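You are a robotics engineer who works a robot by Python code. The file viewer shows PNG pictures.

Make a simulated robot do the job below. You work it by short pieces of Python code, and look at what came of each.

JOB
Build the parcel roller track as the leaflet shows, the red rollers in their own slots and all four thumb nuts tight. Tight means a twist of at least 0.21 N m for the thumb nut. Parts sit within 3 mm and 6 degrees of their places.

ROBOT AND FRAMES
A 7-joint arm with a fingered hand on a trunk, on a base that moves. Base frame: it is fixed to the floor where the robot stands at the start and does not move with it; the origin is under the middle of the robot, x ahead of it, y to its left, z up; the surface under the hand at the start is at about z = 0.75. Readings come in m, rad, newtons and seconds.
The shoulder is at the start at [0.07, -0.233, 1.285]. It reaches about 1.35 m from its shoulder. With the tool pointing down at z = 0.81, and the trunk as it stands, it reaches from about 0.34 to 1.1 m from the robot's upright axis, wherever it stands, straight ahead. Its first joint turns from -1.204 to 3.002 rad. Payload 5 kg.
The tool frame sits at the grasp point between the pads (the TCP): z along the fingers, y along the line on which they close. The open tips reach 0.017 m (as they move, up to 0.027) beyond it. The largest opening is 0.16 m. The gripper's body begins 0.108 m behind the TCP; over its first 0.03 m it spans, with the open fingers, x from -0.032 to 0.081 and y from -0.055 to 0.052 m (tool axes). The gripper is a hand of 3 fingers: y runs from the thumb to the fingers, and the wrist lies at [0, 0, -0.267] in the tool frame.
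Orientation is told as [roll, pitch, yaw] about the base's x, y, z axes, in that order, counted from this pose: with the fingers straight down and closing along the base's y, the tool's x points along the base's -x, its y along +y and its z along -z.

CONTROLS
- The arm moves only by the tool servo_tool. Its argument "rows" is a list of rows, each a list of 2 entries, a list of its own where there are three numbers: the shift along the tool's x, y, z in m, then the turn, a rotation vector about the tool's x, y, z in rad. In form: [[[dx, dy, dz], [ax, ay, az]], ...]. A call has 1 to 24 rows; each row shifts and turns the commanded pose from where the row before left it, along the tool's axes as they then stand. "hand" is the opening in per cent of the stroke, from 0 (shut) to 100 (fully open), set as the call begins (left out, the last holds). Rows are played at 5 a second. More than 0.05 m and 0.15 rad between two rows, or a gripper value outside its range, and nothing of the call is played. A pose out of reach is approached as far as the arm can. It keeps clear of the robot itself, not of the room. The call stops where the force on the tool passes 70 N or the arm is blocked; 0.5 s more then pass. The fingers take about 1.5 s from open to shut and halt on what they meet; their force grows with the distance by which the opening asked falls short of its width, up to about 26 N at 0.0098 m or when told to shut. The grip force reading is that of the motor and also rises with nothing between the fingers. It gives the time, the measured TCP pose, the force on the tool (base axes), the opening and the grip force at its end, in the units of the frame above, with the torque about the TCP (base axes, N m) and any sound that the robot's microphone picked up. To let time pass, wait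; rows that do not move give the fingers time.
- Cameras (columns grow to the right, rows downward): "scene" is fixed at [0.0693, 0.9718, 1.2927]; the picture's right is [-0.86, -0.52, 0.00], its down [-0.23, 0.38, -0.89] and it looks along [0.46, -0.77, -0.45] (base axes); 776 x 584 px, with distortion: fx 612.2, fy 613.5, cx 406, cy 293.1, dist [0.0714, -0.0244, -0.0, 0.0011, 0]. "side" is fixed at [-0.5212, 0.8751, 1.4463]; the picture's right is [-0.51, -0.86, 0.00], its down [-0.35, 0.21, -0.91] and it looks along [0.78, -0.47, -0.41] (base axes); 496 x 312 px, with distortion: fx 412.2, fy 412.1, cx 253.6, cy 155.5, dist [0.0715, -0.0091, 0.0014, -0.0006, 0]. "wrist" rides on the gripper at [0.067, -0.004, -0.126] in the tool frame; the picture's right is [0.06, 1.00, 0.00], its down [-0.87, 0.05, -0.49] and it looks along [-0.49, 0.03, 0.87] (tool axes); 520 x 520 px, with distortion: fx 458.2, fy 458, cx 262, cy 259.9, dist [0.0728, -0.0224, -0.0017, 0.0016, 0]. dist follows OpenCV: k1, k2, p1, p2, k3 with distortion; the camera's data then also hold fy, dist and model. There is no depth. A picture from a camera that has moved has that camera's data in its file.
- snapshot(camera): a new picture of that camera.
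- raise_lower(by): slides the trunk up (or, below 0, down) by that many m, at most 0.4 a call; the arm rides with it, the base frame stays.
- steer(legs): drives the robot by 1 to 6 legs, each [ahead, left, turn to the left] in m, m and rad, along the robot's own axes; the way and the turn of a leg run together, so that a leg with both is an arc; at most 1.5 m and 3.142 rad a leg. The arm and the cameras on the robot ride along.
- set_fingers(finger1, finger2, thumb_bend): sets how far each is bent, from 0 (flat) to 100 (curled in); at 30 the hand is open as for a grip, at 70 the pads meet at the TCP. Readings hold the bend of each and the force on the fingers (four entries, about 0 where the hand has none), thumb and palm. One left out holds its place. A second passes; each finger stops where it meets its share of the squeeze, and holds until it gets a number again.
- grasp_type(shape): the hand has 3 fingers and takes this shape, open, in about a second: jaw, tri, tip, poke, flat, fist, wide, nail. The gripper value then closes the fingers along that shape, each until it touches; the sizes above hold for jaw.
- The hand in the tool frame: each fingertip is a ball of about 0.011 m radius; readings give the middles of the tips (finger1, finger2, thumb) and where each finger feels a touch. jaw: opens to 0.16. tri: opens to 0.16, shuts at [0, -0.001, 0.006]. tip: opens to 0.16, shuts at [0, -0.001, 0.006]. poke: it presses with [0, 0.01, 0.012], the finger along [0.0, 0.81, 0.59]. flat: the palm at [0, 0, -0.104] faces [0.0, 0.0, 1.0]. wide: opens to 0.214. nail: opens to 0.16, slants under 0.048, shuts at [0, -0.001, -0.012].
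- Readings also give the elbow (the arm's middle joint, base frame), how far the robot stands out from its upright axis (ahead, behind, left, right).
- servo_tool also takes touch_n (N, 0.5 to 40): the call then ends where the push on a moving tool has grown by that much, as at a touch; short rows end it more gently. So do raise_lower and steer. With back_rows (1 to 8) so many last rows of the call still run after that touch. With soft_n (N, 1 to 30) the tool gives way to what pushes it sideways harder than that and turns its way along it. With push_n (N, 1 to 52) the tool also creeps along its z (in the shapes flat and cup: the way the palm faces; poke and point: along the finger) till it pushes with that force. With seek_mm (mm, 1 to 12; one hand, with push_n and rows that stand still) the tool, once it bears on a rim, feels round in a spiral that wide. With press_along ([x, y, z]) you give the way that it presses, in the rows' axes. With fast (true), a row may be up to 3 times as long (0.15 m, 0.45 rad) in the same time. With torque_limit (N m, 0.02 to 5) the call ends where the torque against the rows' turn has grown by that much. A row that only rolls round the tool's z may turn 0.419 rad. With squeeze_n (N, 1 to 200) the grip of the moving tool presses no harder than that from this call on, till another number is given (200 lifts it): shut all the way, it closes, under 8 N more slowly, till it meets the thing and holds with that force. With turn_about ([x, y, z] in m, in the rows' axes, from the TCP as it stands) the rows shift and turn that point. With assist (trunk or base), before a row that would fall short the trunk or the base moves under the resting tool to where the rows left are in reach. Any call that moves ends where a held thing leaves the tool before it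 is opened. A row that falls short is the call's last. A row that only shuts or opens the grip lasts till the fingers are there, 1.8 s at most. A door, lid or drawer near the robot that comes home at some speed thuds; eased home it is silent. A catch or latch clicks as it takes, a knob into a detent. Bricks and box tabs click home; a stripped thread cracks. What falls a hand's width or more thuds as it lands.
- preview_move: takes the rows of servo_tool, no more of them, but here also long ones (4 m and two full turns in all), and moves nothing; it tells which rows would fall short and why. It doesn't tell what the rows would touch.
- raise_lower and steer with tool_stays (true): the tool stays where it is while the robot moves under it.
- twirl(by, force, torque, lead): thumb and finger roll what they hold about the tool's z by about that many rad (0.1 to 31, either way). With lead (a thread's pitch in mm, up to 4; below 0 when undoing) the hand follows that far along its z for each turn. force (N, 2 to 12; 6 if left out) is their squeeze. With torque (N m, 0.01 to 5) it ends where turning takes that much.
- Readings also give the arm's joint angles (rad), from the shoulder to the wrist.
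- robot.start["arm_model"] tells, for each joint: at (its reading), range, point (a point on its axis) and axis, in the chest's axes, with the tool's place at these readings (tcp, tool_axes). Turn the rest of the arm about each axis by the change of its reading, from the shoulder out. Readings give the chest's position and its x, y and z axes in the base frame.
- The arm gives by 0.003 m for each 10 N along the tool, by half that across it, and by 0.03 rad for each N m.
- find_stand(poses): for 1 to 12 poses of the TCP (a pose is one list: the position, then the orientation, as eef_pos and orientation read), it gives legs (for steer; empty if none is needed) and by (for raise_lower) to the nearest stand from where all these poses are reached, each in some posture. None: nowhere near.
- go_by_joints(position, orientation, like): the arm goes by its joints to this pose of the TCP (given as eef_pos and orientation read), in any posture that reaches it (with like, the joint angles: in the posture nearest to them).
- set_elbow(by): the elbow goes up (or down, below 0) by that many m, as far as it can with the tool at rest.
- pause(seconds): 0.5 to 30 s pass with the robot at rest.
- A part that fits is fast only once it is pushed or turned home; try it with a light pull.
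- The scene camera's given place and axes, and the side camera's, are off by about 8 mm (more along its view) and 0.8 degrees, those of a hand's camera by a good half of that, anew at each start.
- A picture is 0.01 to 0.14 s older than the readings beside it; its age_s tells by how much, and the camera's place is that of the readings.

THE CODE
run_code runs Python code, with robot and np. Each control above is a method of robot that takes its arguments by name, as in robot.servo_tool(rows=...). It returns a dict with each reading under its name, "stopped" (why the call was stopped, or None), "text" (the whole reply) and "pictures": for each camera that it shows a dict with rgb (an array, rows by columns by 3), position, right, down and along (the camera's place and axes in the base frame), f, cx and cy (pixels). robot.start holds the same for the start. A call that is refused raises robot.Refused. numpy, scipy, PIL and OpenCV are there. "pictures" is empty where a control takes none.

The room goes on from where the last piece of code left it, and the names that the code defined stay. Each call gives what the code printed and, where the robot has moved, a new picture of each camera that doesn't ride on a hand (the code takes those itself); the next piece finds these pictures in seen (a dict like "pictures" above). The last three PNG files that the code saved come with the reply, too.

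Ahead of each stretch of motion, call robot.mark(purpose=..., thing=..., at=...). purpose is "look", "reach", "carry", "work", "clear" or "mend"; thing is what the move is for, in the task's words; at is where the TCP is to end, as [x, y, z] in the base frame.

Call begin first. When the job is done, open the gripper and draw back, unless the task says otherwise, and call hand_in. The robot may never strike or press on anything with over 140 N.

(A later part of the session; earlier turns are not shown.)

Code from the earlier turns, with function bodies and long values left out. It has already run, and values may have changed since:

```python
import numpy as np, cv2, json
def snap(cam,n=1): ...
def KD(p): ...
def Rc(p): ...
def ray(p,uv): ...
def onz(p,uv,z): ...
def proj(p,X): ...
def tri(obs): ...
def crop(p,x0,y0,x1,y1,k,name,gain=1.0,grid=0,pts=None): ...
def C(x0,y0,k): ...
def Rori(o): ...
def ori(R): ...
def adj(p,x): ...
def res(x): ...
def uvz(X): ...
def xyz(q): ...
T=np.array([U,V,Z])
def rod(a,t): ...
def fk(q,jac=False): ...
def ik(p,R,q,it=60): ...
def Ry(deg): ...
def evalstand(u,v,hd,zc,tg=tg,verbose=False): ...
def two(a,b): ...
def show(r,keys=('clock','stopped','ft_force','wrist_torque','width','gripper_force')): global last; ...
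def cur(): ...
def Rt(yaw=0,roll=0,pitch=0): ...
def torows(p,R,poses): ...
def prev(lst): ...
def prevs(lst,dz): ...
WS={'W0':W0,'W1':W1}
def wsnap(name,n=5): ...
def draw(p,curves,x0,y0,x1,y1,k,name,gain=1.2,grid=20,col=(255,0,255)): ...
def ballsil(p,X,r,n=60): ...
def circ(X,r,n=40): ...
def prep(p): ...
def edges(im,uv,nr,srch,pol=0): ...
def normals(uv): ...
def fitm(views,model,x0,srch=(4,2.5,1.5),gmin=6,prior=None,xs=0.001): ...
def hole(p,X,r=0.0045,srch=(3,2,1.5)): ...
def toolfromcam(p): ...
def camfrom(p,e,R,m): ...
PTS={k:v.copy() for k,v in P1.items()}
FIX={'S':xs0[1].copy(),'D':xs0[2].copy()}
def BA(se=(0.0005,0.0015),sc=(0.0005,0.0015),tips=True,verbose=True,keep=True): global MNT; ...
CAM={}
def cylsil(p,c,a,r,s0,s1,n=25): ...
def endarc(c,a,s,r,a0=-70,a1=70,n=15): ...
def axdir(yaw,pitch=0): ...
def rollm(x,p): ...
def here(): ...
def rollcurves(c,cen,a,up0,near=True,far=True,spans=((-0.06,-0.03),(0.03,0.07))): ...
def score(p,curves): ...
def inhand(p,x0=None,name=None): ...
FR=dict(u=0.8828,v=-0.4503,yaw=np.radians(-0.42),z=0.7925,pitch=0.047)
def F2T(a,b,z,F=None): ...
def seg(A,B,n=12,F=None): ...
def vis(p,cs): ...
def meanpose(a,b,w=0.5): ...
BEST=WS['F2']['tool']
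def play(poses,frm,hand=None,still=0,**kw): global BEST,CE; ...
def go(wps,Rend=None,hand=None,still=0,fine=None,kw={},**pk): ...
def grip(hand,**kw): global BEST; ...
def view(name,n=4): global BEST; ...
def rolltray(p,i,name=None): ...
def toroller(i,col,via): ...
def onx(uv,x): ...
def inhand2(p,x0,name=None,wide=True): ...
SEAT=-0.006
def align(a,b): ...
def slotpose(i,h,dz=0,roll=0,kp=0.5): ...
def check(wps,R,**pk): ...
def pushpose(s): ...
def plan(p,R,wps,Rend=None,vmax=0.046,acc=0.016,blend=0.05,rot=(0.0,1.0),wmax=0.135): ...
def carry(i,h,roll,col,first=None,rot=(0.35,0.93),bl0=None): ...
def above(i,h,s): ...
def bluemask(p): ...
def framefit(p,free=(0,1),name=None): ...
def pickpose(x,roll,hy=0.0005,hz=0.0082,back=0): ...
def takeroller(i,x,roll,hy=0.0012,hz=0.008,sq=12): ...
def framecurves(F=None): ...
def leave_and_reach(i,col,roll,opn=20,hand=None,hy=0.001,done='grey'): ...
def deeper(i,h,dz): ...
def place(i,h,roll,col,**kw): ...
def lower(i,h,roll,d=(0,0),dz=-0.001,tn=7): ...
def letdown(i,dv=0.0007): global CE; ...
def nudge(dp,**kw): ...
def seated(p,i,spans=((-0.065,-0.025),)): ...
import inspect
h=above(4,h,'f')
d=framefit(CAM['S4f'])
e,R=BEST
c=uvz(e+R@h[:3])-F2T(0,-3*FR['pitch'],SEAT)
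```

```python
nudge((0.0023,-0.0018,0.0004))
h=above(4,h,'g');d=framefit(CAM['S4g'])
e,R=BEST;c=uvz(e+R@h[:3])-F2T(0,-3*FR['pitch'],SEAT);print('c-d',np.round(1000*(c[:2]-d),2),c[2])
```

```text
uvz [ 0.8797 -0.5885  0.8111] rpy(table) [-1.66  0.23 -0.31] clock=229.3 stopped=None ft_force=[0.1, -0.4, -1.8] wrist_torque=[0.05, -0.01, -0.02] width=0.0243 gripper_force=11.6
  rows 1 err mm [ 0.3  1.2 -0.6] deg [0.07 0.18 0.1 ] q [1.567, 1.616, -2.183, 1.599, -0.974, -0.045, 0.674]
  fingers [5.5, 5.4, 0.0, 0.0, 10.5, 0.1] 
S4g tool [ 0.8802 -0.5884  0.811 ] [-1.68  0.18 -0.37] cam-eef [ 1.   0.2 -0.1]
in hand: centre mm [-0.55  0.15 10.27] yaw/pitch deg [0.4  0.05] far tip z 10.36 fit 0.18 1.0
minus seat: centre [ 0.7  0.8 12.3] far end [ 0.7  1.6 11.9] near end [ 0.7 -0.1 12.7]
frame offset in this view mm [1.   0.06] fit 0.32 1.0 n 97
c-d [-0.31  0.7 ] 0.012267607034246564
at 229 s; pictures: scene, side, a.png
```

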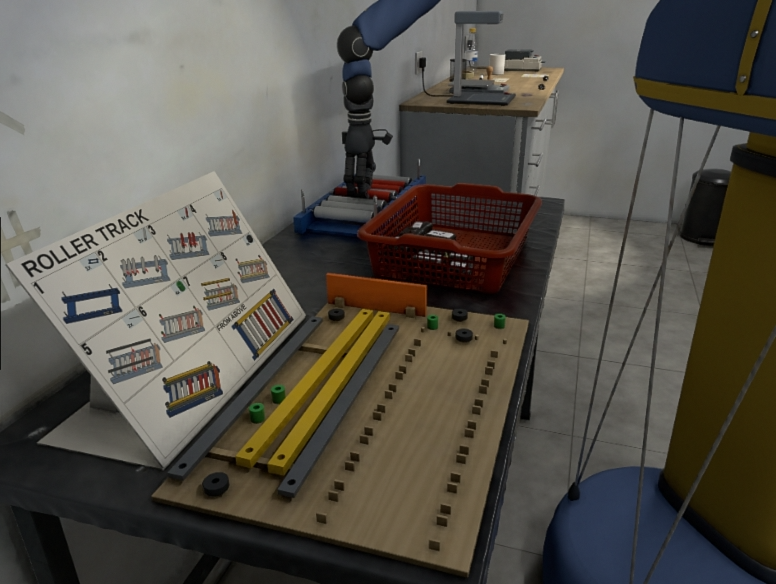

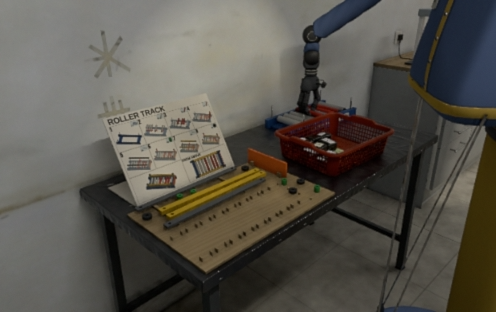

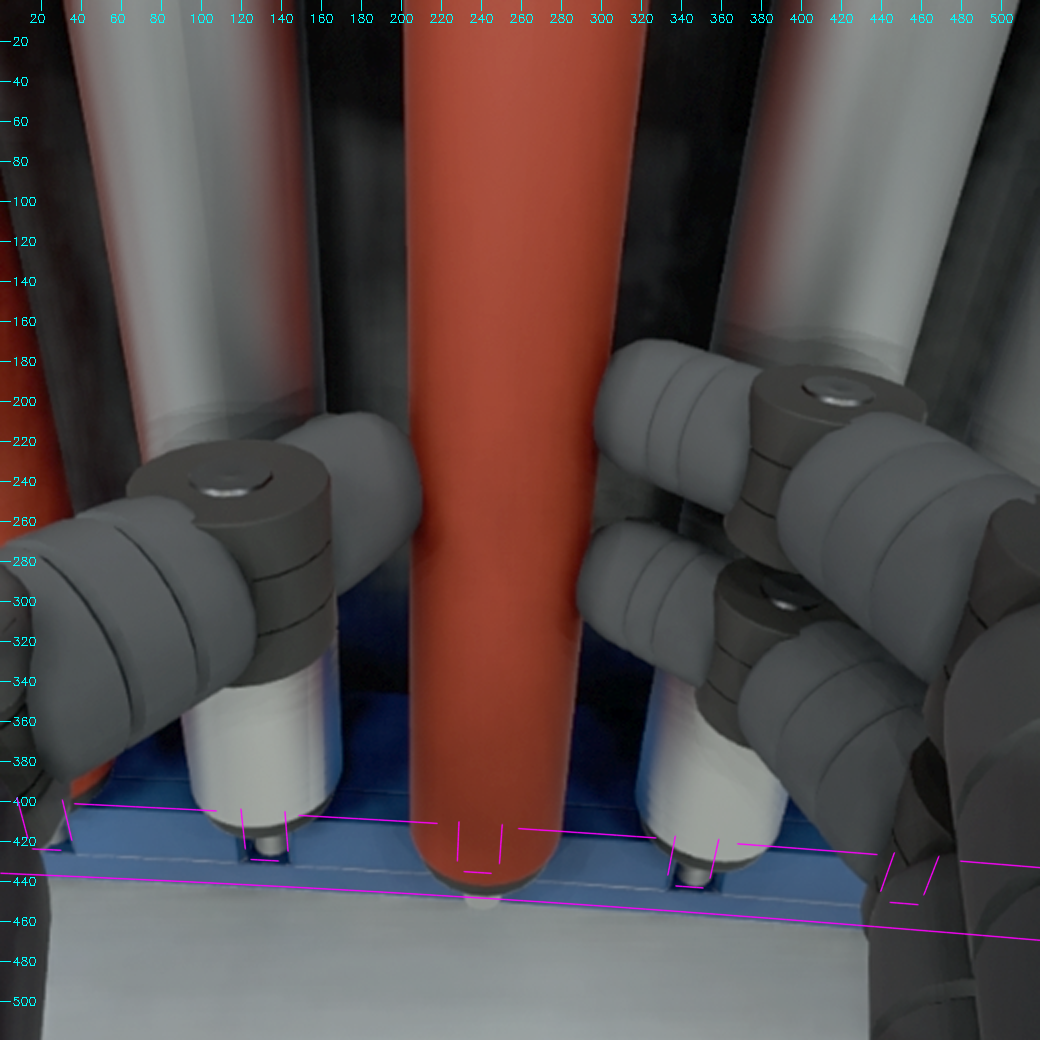

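```python
nudge((0,0,0.002),hand=18.5,squeeze_n=12)
p=view('S4h');draw(p,vis(p,framecurves()),0,0,520,520,2,'a.png',1.4);seated(p,4)
```

```text
uvz [ 0.8796 -0.5904  0.8138] rpy(table) [-1.66  0.11 -0.31] clock=230.0 stopped=None ft_force=[0.3, -0.5, -0.4] wrist_torque=[-0.02, -0.05, -0.02] width=0.0267 gripper_force=0.0
  rows 1 err mm [-0.6 -2.   0.8] deg [ 0.02 -0.07  0.06] q [1.571, 1.621, -2.178, 1.602, -0.979, -0.049, 0.672]
  fingers [0.0, 0.0, 0.1, 0.0, 0.1, 0.0] 
S4h tool [ 0.8789 -0.5897  0.8136] [-1.66  0.09 -0.3 ] cam-eef [-1.5  1.3 -0.4]
slot 4 dv,dz mm [-0.7  1.9] yaw,pitch [-0.66 -0.64] 0.15
at 230 s; pictures: scene, side, a.png
```

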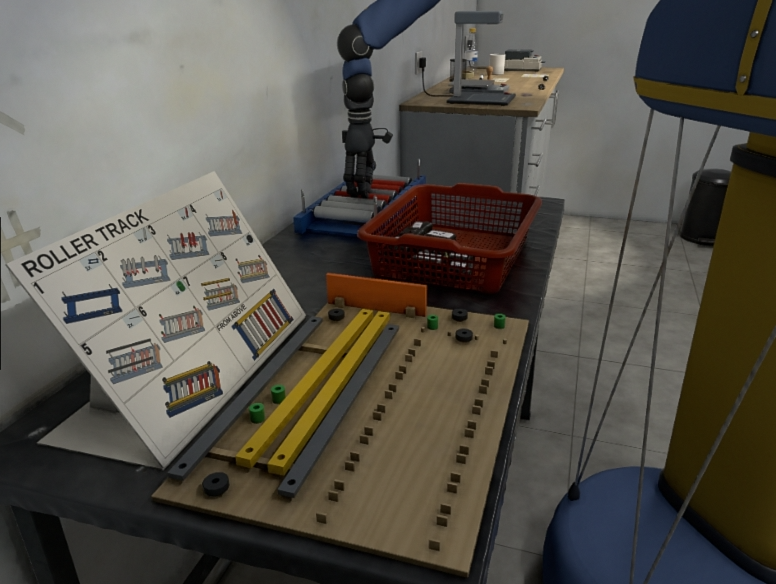

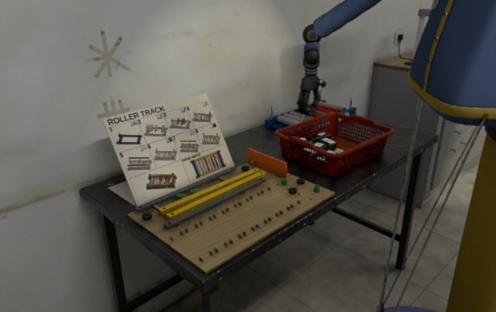

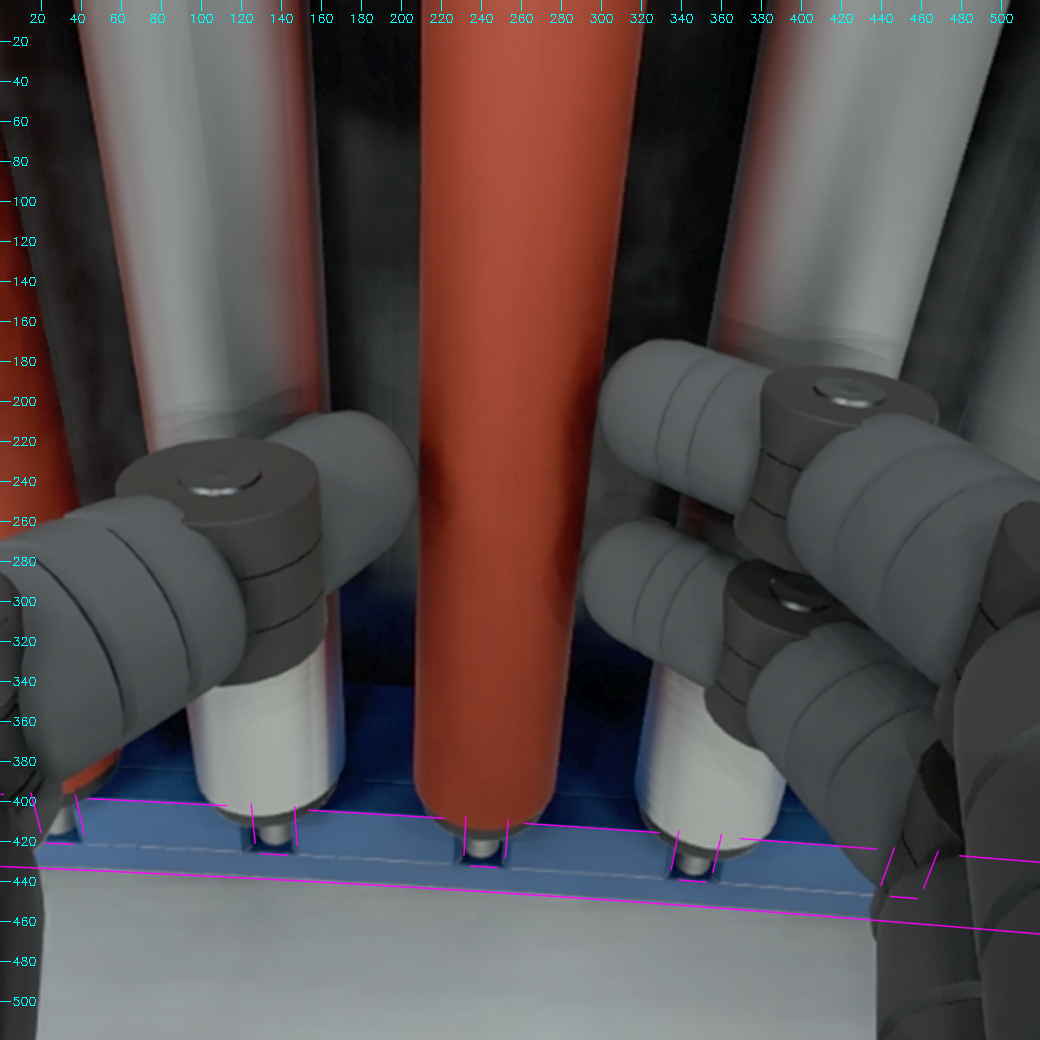

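```python
print(list(CAM.keys()))
for i in (3,5): seated(p,i)
crop(CAM['M1'],0,0,520,520,2,'a.png',1.4,20)
crop(CAM['F9'],0,0,520,520,2,'b.png',1.4,20)
crop(CAM['S8c'],0,0,520,520,2,'c.png',1.4,20)
for k in ('M1','F9','S8c'): print(k,uvz(WS[k]['tool'][0]),np.degrees(ori(T@WS[k]['tool'][1])))
```

```text
['S', 'D', 'W0', 'W1', 'W2', 'W3', 'W4', 'W5', 'W6', 'W7', 'W7b', 'F1', 'F2', 'F3', 'F4', 'F5', 'F6', 'F7', 'F8', 'R6a', 'R6b', 'R6c', 'R6d', 'R6e', 'M1', 'M2', 'M3', 'M4', 'M5', 'M6', 'M7', 'S2a', 'S2b', 'L5', 'R5a', 'R5b', 'S3a', 'S3b', 'R4a', 'R4b', 'R4c', 'R4d', 'S5a', 'S5b', 'R3a', 'R3b', 'S8a', 'S8b', 'S8c', 'F9', 'R7a', 'R7b', 'S6a', 'S6b', 'R8a', 'R8b', 'S7a', 'S7b', 'S7c', 'S7d', 'S7e', 'S7f', 'S7g', 'R2a', 'R2b', 'R2c', 'S4a', 'S4f', 'S4g', 'S4h']
slot 3 dv,dz mm [-0.2  2. ] yaw,pitch [-0.41 -0.1 ] 0.11
slot 5 dv,dz mm [-0.2  1.6] yaw,pitch [-0.65 -0.56] 0.15
M1 [ 0.6267 -0.063   0.9134] [1.1681 0.1299 0.2259]
F9 [ 0.805  -0.7849  0.9489] [ 0.0739 -0.0439  0.3754]
S8c [ 0.8782 -0.7738  0.798 ] [ 4.8264 -0.035  -0.577 ]
at 230 s; pictures: a.png, b.png, c.png
```

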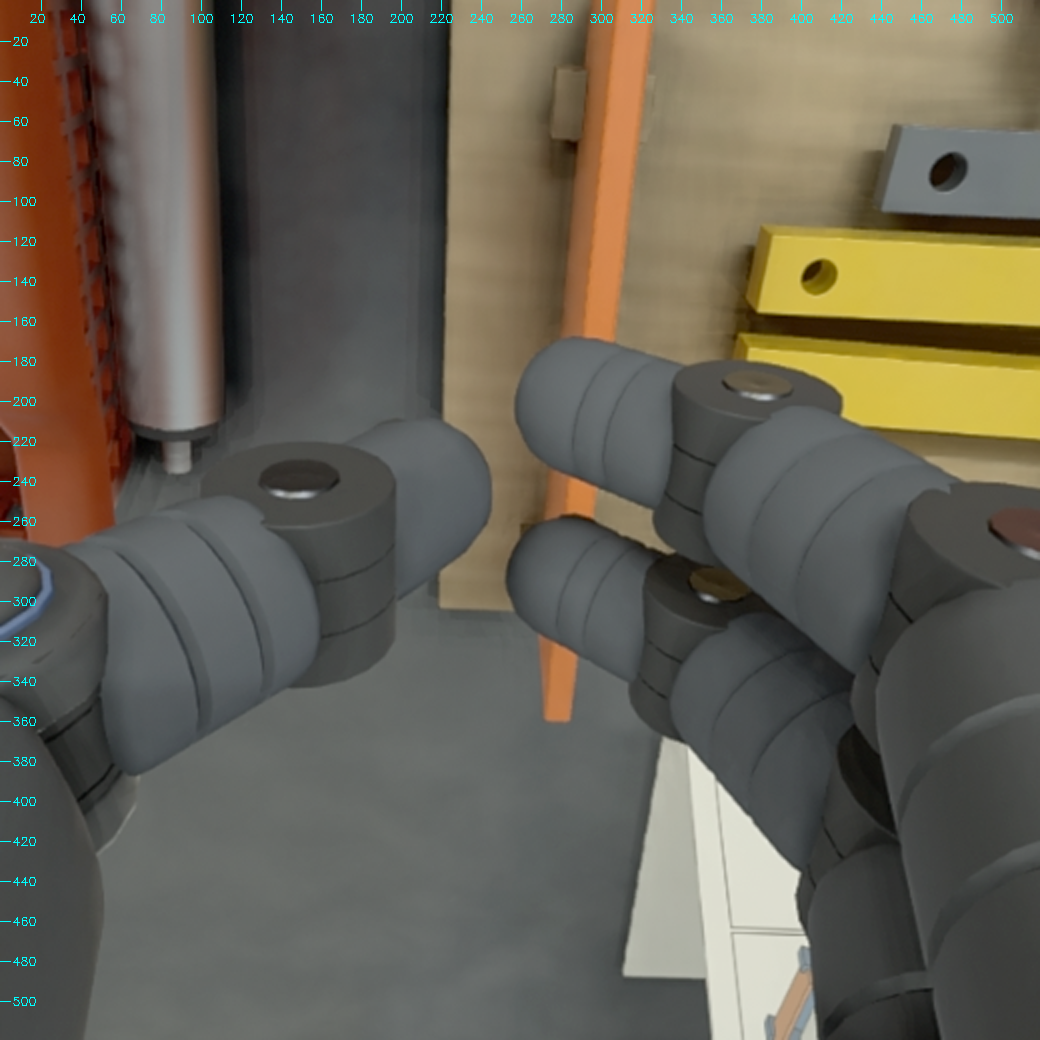

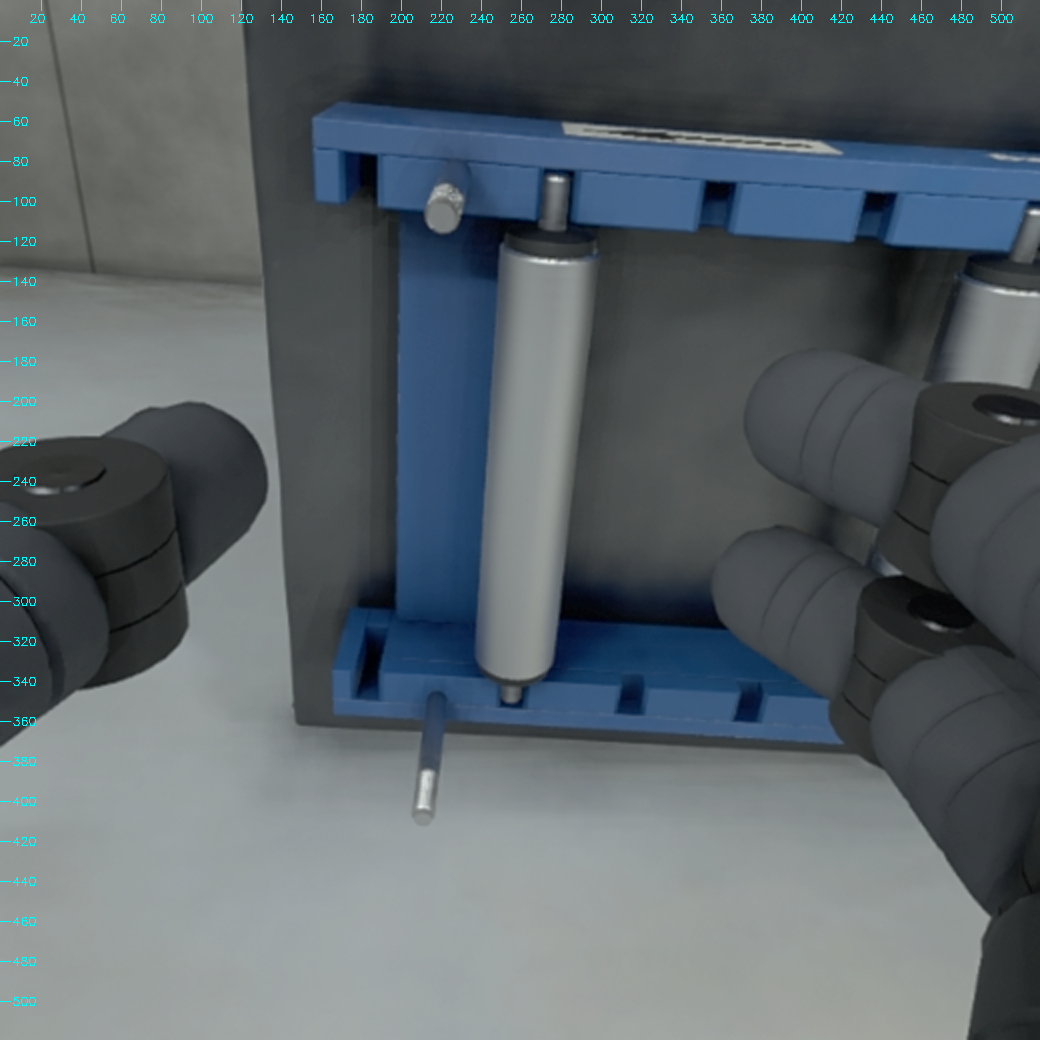

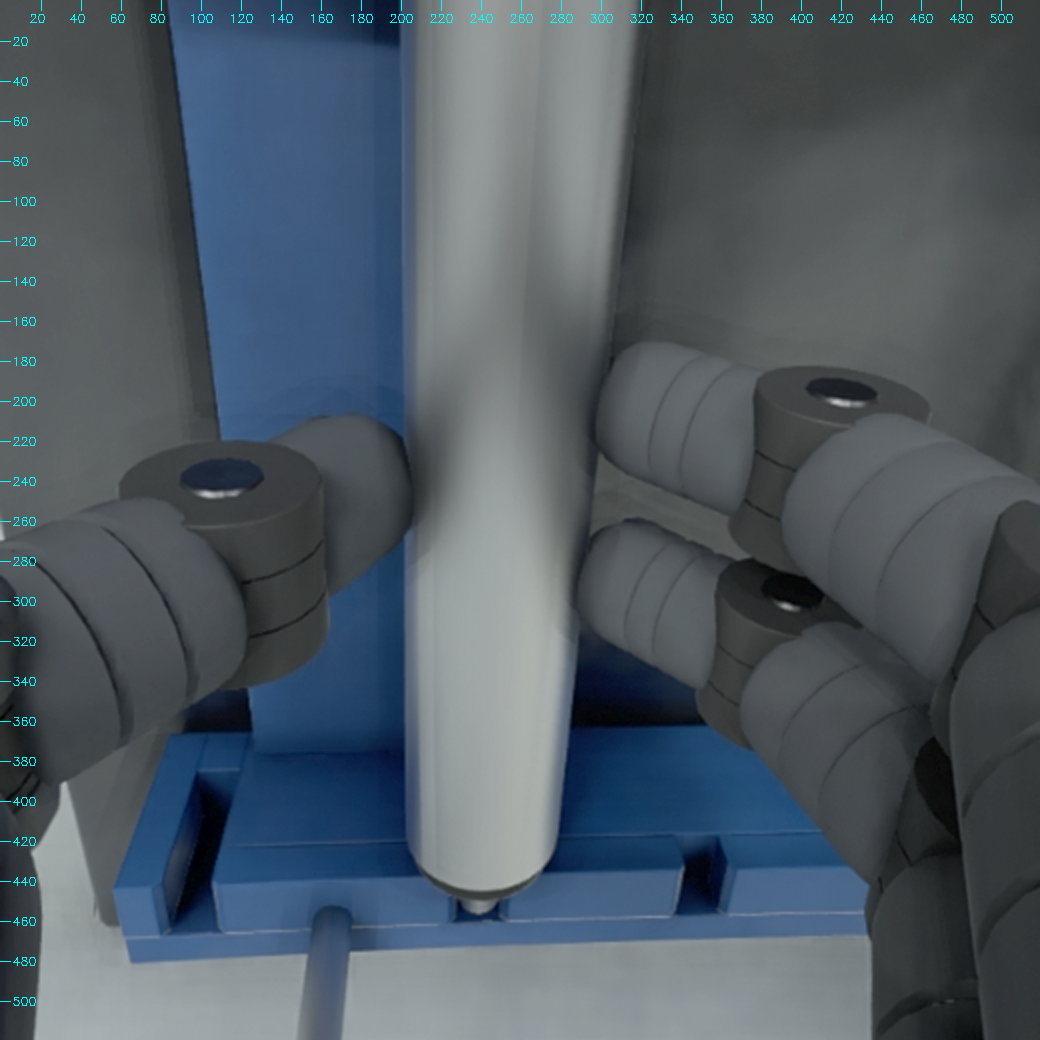

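```python
def T2F(q,F=None):
    F=F or FR;c,s=np.cos(F['yaw']),np.sin(F['yaw']);d=np.array(q)-[F['u'],F['v'],F['z']];return np.array([d[0]*c+d[1]*s,-d[0]*s+d[1]*c,d[2]])
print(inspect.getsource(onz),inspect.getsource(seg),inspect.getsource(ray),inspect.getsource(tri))
dS=framefit(CAM['S8c']);dF=framefit(CAM['F9'],free=(0,1,2))
crop(CAM['S8c'],45,355,195,495,7,'a.png',1.6,10)
crop(CAM['F9'],145,40,255,130,9,'b.png',1.6,10)
crop(CAM['F9'],155,290,265,420,8,'c.png',1.6,10)
```

```text
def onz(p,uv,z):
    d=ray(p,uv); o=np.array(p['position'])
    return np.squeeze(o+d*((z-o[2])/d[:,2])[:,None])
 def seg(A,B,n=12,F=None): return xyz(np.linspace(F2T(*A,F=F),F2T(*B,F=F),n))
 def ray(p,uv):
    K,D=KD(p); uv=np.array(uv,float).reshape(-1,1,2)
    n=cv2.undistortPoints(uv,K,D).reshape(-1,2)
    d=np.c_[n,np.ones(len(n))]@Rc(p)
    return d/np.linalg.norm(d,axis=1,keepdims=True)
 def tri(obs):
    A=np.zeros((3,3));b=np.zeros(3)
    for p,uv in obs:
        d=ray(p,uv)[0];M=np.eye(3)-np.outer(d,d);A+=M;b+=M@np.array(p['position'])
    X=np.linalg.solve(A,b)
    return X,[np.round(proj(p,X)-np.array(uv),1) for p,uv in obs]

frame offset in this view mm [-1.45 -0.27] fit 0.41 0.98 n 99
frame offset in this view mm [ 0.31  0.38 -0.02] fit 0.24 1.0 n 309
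at 230 s; pictures: a.png, b.png, c.png
```

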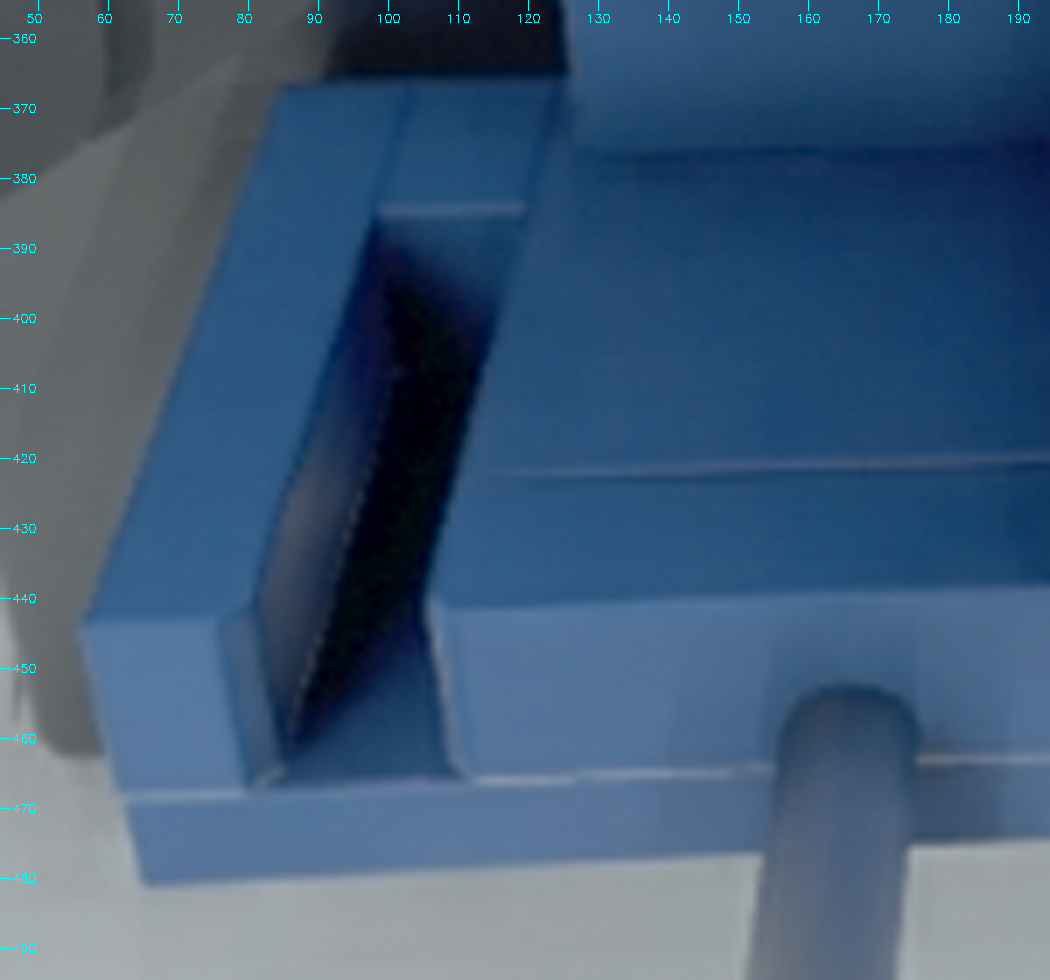

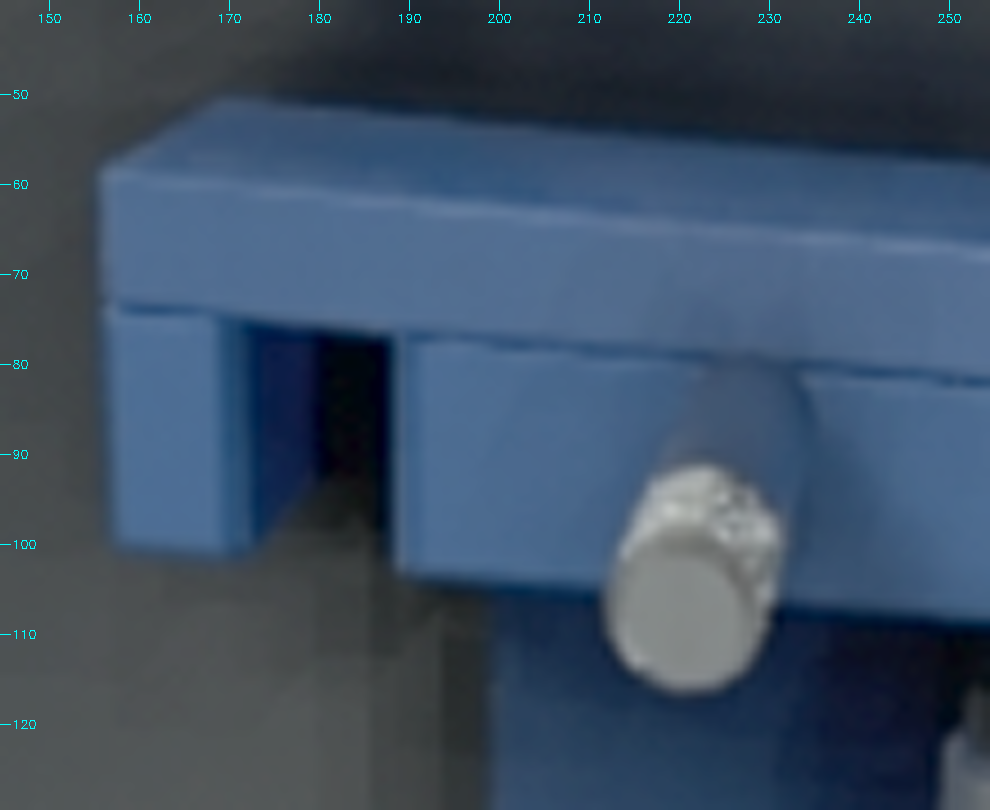

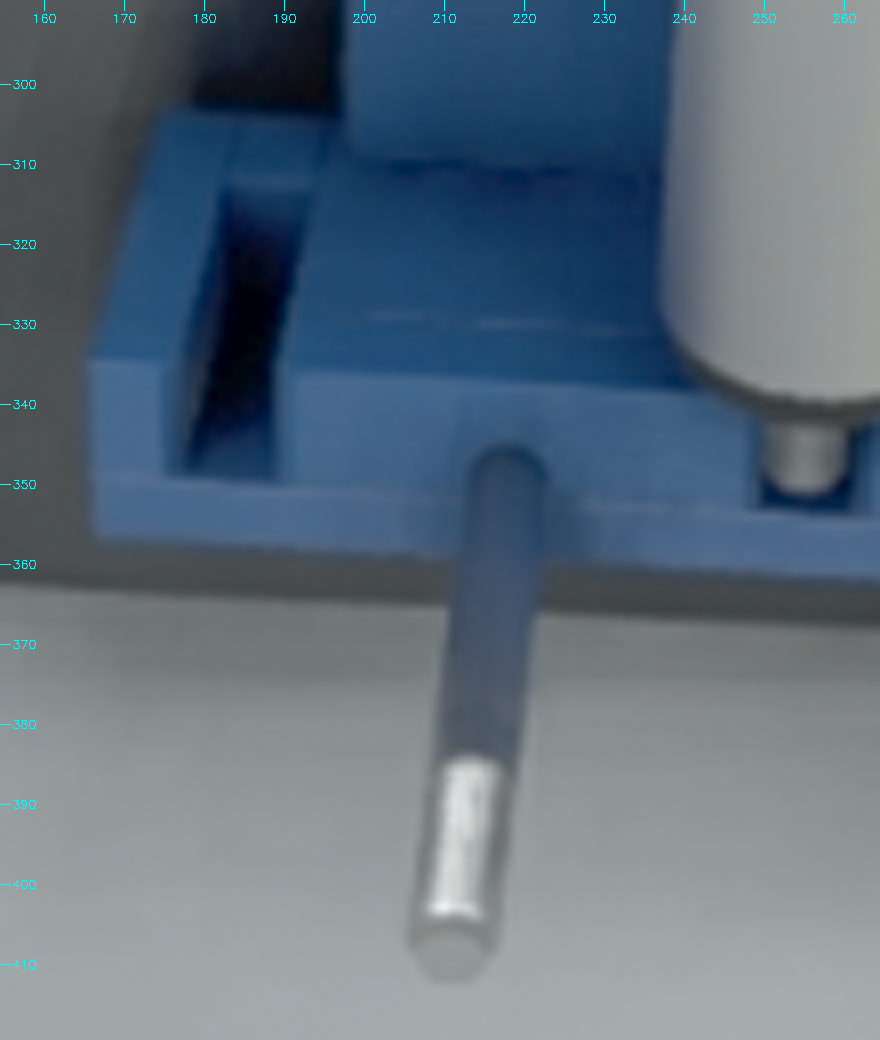

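```python
def onF(p,uv,z,d=(0,0)): return T2F(uvz(onz(p,uv,FR['z']+z))-[d[0],d[1],0])
def onA(p,uv,a,d=(0,0)):
    o=T2F(uvz(p['position'])-[d[0],d[1],0]);q=T2F(uvz(np.array(p['position'])+ray(p,uv)[0])-[d[0],d[1],0])-o
    return o+q*(a-o[0])/q[0]
pS,pF=CAM['S8c'],CAM['F9']
for n,uv in dict(endcorner_in=(56.8,443.5),cham_l=(75.8,443),cham_r=(107.5,441.3),cham_l_back=(79,467.3),cham_r_back=(112,466),endcorner_out=(65,481)).items(): print(n,np.round(1000*onF(pS,uv,0,dS),1))
for n,uv in dict(bot_l=(98.3,385),bot_r=(119.7,384.3),gl=(81,440),gr=(105.3,439),table=(102,366.5)).items(): print(n,np.round(1000*onA(pS,uv,0.085,dS),1))
for n,uv in dict(end=(157.2,100.3),cl=(168.7,101),cr=(190.6,103),clb=(168.7,74.5),crb=(190.8,77),fl=(174.8,335),fr=(191.5,336),flb=(174.8,349.5),frb=(191,350.3)).items(): print(n,np.round(1000*onF(pF,uv,0,dF),1))
for n,uv in dict(ns=(220.7,107.8),fs=(211,408.3)).items(): print(n,np.round(1000*onF(pF,uv,0.06,dF),1))
for n,uv in dict(ns=(226.5,86),fs=(218,349.3)).items(): print(n,np.round(1000*onF(pF,uv,0.0,dF),1))
# end stop on the tray
pM=CAM['M1']
print([ (k) for k in PTS])
for k in ('W0','W1','W2','W3','W4','W5','W6','W7','M2','M3','F1','F2'):
    print(k,np.round(proj(CAM[k],xyz(np.array([[0.557,-0.042,0.82],[0.752,-0.042,0.82]]))),0).tolist(),uvz(WS[k]['tool'][0]))
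```

```text
endcorner_in [  84.6 -390.6    0. ]
cham_l [  84.8 -383.9    0. ]
cham_r [  84.7 -372.4    0. ]
cham_l_back [  98.6 -384.4    0. ]
cham_r_back [  98.9 -372.     0. ]
endcorner_out [ 106.3 -390.5    0. ]
bot_l [  85.  -382.3  -29.8]
bot_r [  85.  -373.4  -29.8]
gl [  85.  -382.4   -1.4]
gr [  85.  -373.6   -1.3]
table [  85.  -383.2  -41.3]
end [ -85.1 -390.9    0. ]
cl [ -85.3 -384.4    0. ]
cr [ -85.2 -372.     0. ]
clb [ -99.2 -384.     0. ]
crb [ -99.  -371.8    0. ]
fl [  84.6 -384.2    0. ]
fr [  84.8 -371.6    0. ]
flb [  98.8 -384.4    0. ]
frb [  98.8 -372.     0. ]
ns [ -96.2 -350.9   60. ]
fs [  94.8 -351.1   60. ]
ns [ -95.9 -351.8    0. ]
fs [  96.4 -351.2    0. ]
['stripA_R', 'stripA_L', 'stripB_R', 'stripB_L', 'railA_R', 'railA_L', 'railB_R', 'railB_L', 'nut1', 'nut2', 'nut3', 'nut4', 'sp1', 'sp2', 'sp3', 'sp4', 'trayNL', 'trayFL', 'trayNR', 'stopFar', 'stopNear', 'r1n', 'r2n', 'r3n', 'r4n', 'r5n', 'r6n', 'r7n', 'r8n', 'studFL', 'studFR', 'studNL', 'studNR', 'studFLb', 'studFRb', 'studNRb']
Traceback (most recent call last):
  File "code92", line 15, in <module>
    print(k,np.round(proj(CAM[k],xyz(np.array([[0.557,-0.042,0.82],[0.752,-0.042,0.82]]))),0).tolist(),uvz(WS[k]['tool'][0]))
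                                                                                                           ~~~~~^^^^^^^^
KeyError: 'tool'
at 230 s; pictures: none, as the robot has not moved
```

```python
GB=-0.378
for k in CAM:
    c=CAM[k];X=xyz(np.array([[0.557,-0.042,0.82],[0.752,-0.042,0.82]]))
    cc=(X-c['position'])@Rc(c).T
    if (cc[:,2]>0.03).all():
        q=proj(c,X)
        if ((q>0)&(q<520)).all(1).any() and (np.abs(cc[:,:2]/cc[:,2:])<0.9).all(): print(k,np.round(q,0).tolist(),uvz(c['position']))
print(uvz(PTS['stopFar']),uvz(PTS['stopNear']))
```

```text
S [[426.0, 285.0], [326.0, 273.0]] [0.3075 0.927  1.2962]
D [[287.0, 163.0], [248.0, 148.0]] [-0.2931  0.9823  1.4469]
W0 [[-24.0, 327.0], [52.0, 448.0]] [0.3155 0.3099 1.2178]
W1 [[-24.0, 326.0], [53.0, 449.0]] [0.3184 0.3084 1.2181]
M1 [[311.0, -10.0], [273.0, 362.0]] [ 0.5605 -0.0669  1.0345]
[ 0.7517 -0.041   0.8187] [ 0.5574 -0.0431  0.8197]
at 230 s; pictures: none, as the robot has not moved
```

```python
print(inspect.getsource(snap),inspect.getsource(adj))
S=adj(snap('scene',6),FIX['S']);CAM['S2']=S
crop(S,310,255,450,335,7,'a.png',1.5,10)
crop(CAM['M1'],255,0,345,200,5,'b.png',1.3,10)
crop(CAM['M1'],245,220,335,380,6,'c.png',1.3,10)
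```

```text
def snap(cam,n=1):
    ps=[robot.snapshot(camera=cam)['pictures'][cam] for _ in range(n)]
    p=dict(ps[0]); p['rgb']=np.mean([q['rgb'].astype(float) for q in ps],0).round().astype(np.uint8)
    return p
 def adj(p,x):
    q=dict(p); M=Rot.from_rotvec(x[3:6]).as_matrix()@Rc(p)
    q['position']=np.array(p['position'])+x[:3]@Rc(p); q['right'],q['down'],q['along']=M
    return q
at 230 s; pictures: a.png, b.png, c.png
```

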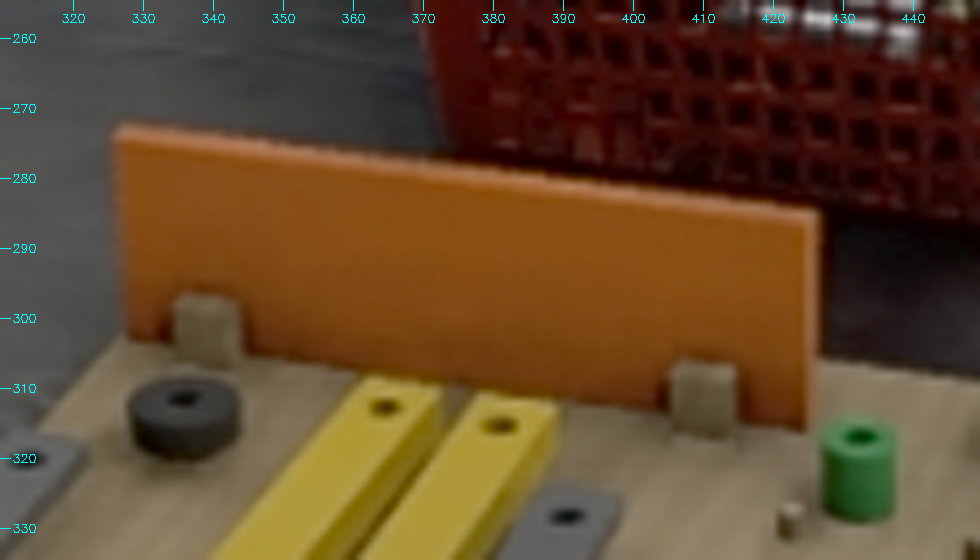

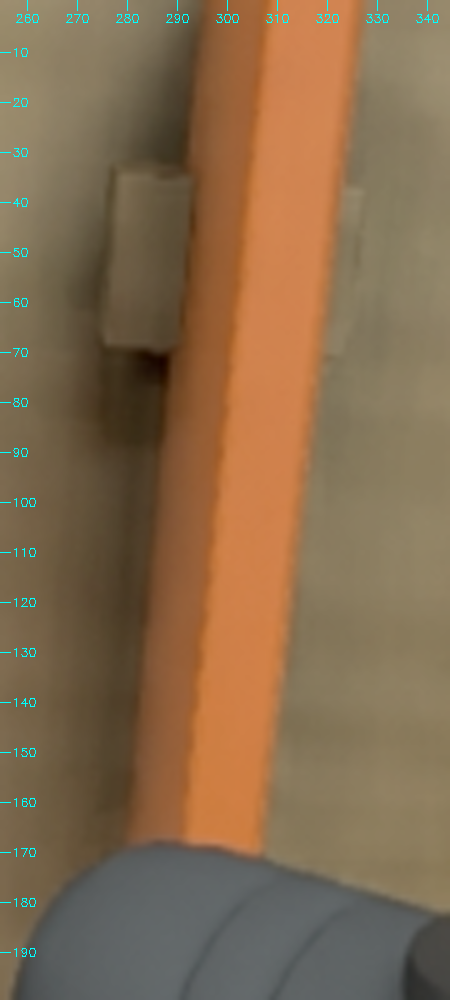

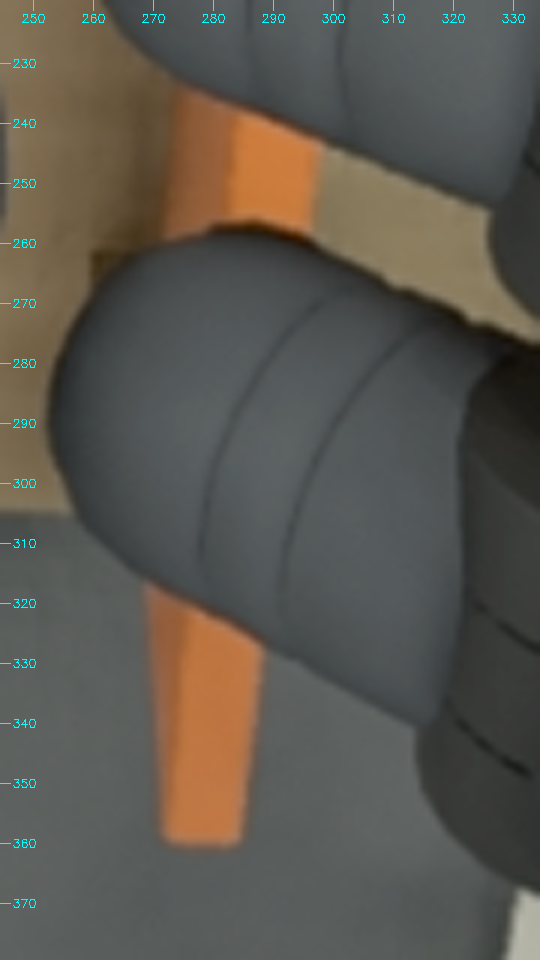

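```python
for uv in [(307,4),(326,4),(294,140),(309.5,140),(272,360),(284.5,360)]: print(uv,uvz(onz(pM,uv,0.819)))
for uv in [(294.5,10),(281,160),(272,250)]: print('bottom',uv,uvz(onz(pM,uv,0.759)))
def onV(p,uv,v):
    o=uvz(p['position']);d=uvz(ray(p,uv)[0]);return o+d*(v-o[1])/d[1]
for uv in [(325.7,274),(425.3,286),(424.2,316),(327.3,302.5),(405.7,307.5),(414.3,308),(405.7,316.5)]: print(uv,onV(S,uv,-0.036))
```

```text
(307, 4) [ 0.5617 -0.0431  0.819 ]
(326, 4) [ 0.5612 -0.0354  0.819 ]
(294, 140) [ 0.616  -0.0427  0.819 ]
(309.5, 140) [ 0.6156 -0.0354  0.819 ]
(272, 360) [ 0.7513 -0.0427  0.819 ]
(284.5, 360) [ 0.7509 -0.0351  0.819 ]
bottom (294.5, 10) [ 0.565  -0.0426  0.759 ]
bottom (281, 160) [ 0.644  -0.0426  0.759 ]
bottom (272, 250) [ 0.7066 -0.0434  0.759 ]
(325.7, 274) [ 0.7504 -0.036   0.8198]
(425.3, 286) [ 0.5568 -0.036   0.8208]
(424.2, 316) [ 0.5582 -0.036   0.7594]
(327.3, 302.5) [ 0.751  -0.036   0.7597]
(405.7, 307.5) [ 0.5937 -0.036   0.7718]
(414.3, 308) [ 0.5772 -0.036   0.7732]
(405.7, 316.5) [ 0.5938 -0.036   0.7529]
at 230 s; pictures: none, as the robot has not moved
```

```python
print(uvz(onz(pM,(56,260),0.855)),uvz(onz(pM,(30,10),0.855)))
b=uvz(BEST[0]);robot.mark(purpose='clear',thing='red roller',at=list(xyz(b+[0,0,0.05])))
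t=np.array([0.654,-0.0395,0.845]);R=Rt(0,0)
robot.mark(purpose='reach',thing='end stop',at=list(xyz([0.654,-0.0395,0.807])))
wps=[(b[0]-0.003,b[1]+0.003,0.925),(0.654,-0.0395,0.92),t]
pk=dict(blend=[0.06,0.05],rot=(0.2,0.8),vmax=0.049,acc=0.018)
if check(wps,R,**pk):
    go(wps,R,**pk)
    p=view('E1')
    def stopcurves(c,yaw=0,L=0.194,w=0.0075,pit=0):
        a=np.array([np.cos(yaw),np.sin(yaw),pit]);n=np.array([-np.sin(yaw),np.cos(yaw),0]);c=np.array(c)
        return [xyz(np.linspace(c-a*L/2+s*n*w/2,c+a*L/2+s*n*w/2,60)) for s in(-1,1)]+[xyz(np.linspace(c+a*s*L/2-n*w*.35,c+a*s*L/2+n*w*.35,8)) for s in(-1,1)]
    draw(p,vis(p,stopcurves([0.654,-0.039,0.819])),0,0,520,520,2,'a.png',1.3)
```

```text
[ 0.6657 -0.146   0.855 ] [ 0.5699 -0.139   0.855 ]
preview: every row is in reach
uvz [ 0.6534 -0.0362  0.8452] rpy(table) [ 0.17  0.   -0.08] clock=234.7 stopped=None ft_force=[1.1, 0.6, 0.0] wrist_torque=[0.0, 0.05, 0.0] width=0.0287 gripper_force=0.1
  rows 18 err mm [-0.6  3.3  0.2] deg [ 0.17 -0.   -0.08] q [1.454, 0.869, -1.986, 2.035, -1.143, -0.293, 1.808]
  fingers [0.0, 0.1, 0.0, 0.0, 0.1, 0.1] 
E1 tool [ 0.6538 -0.0367  0.8448] [ 0.17  0.   -0.05] cam-eef [ 0.7 -0.8 -0.8]
at 235 s; pictures: scene, side, a.png
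```

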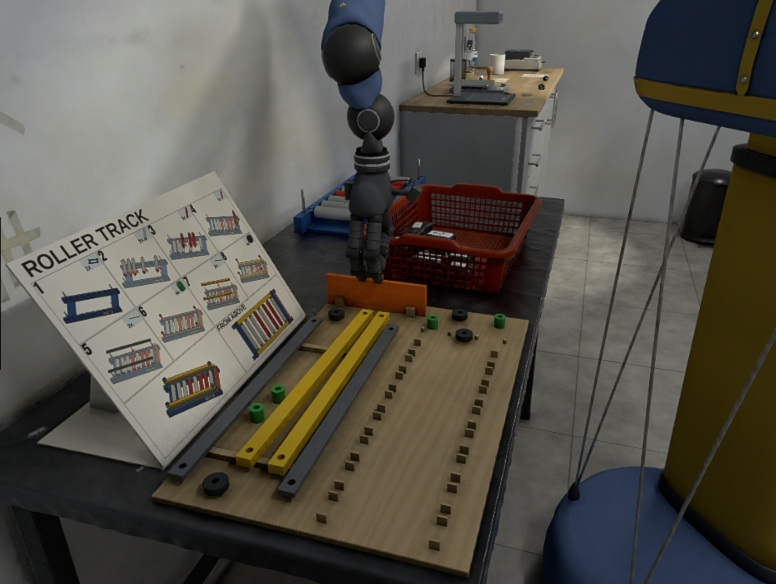

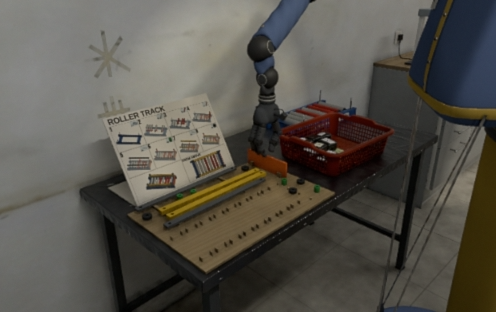

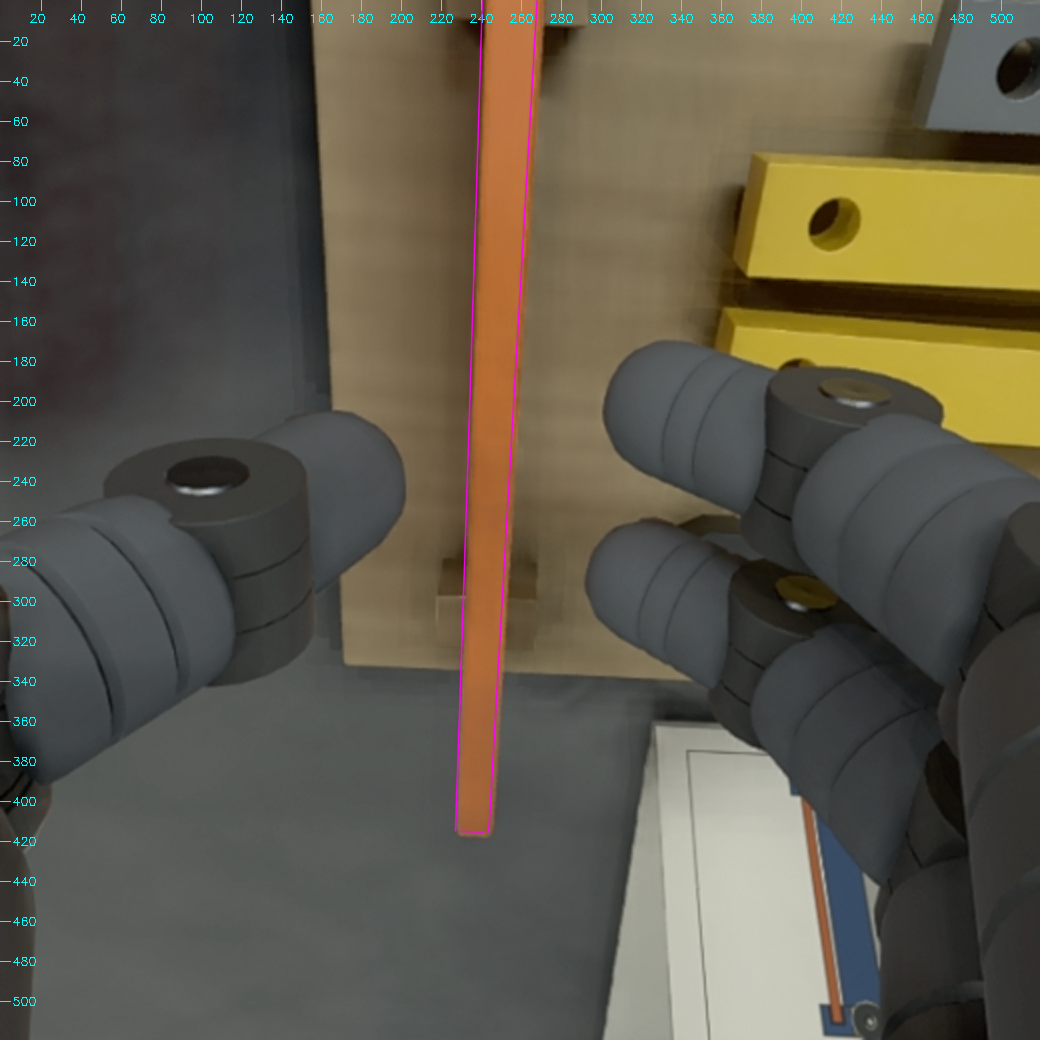

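```python
def mstop(x,p):
    cs=stopcurves([x[0],x[1],0.819],x[2]*10,w=x[3]);return [cs[0][17:],cs[1][17:],cs[3]]
x,e,fr=fitm(p,mstop,[0.654,-0.039,0,0.008],(3,2,1.5),gmin=3);print(x,np.degrees(x[2]*10),e,fr)
ST=x
t=np.array([x[0],x[1]+0.0004,0.808])
go([t],Rt(np.degrees(x[2]*10),0),acc=0.012,fine=True,rot=(0,0.5))
p=view('E2');x2,e,fr=fitm(p,lambda x,p:[c[j:] for c,j in zip(mstop(x,p),(6,6,0))],ST,(4,3,2,1.5),gmin=3);print(x2,e,fr)
draw(p,vis(p,stopcurves([x2[0],x2[1],0.819],x2[2]*10,w=x2[3])),0,0,520,520,2,'a.png',1.3)
print('plate in tool',np.round(1000*BEST[1].T@(xyz([x2[0],x2[1],0.819])-BEST[0]),2))
```

```text
[ 0.6555 -0.0383 -0.0001  0.008 ] -0.038916822772733554 0.2000631867779685 1.0
uvz [ 0.6568 -0.0405  0.8098] rpy(table) [ 0.06  0.   -0.08] clock=236.1 stopped=None ft_force=[-0.2, 1.0, -0.7] wrist_torque=[0.01, 0.02, -0.03] width=0.0287 gripper_force=0.0
  rows 4 err mm [ 1.3 -2.6  1.8] deg [ 0.06 -0.   -0.04] q [1.401, 0.86, -1.991, 1.988, -1.1, -0.321, 1.765]
  fingers [0.0, 0.1, 0.1, 0.0, 0.0, 0.0] 
E2 tool [ 0.6564 -0.0408  0.8094] [ 0.08 -0.01 -0.1 ] cam-eef [-0.7 -0.5 -0.9]
[ 0.6561 -0.0399 -0.0001  0.0081] 0.14484076443908483 1.0
plate in tool [ 0.32  0.87 -9.63]
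at 236 s; pictures: scene, side, a.png
```

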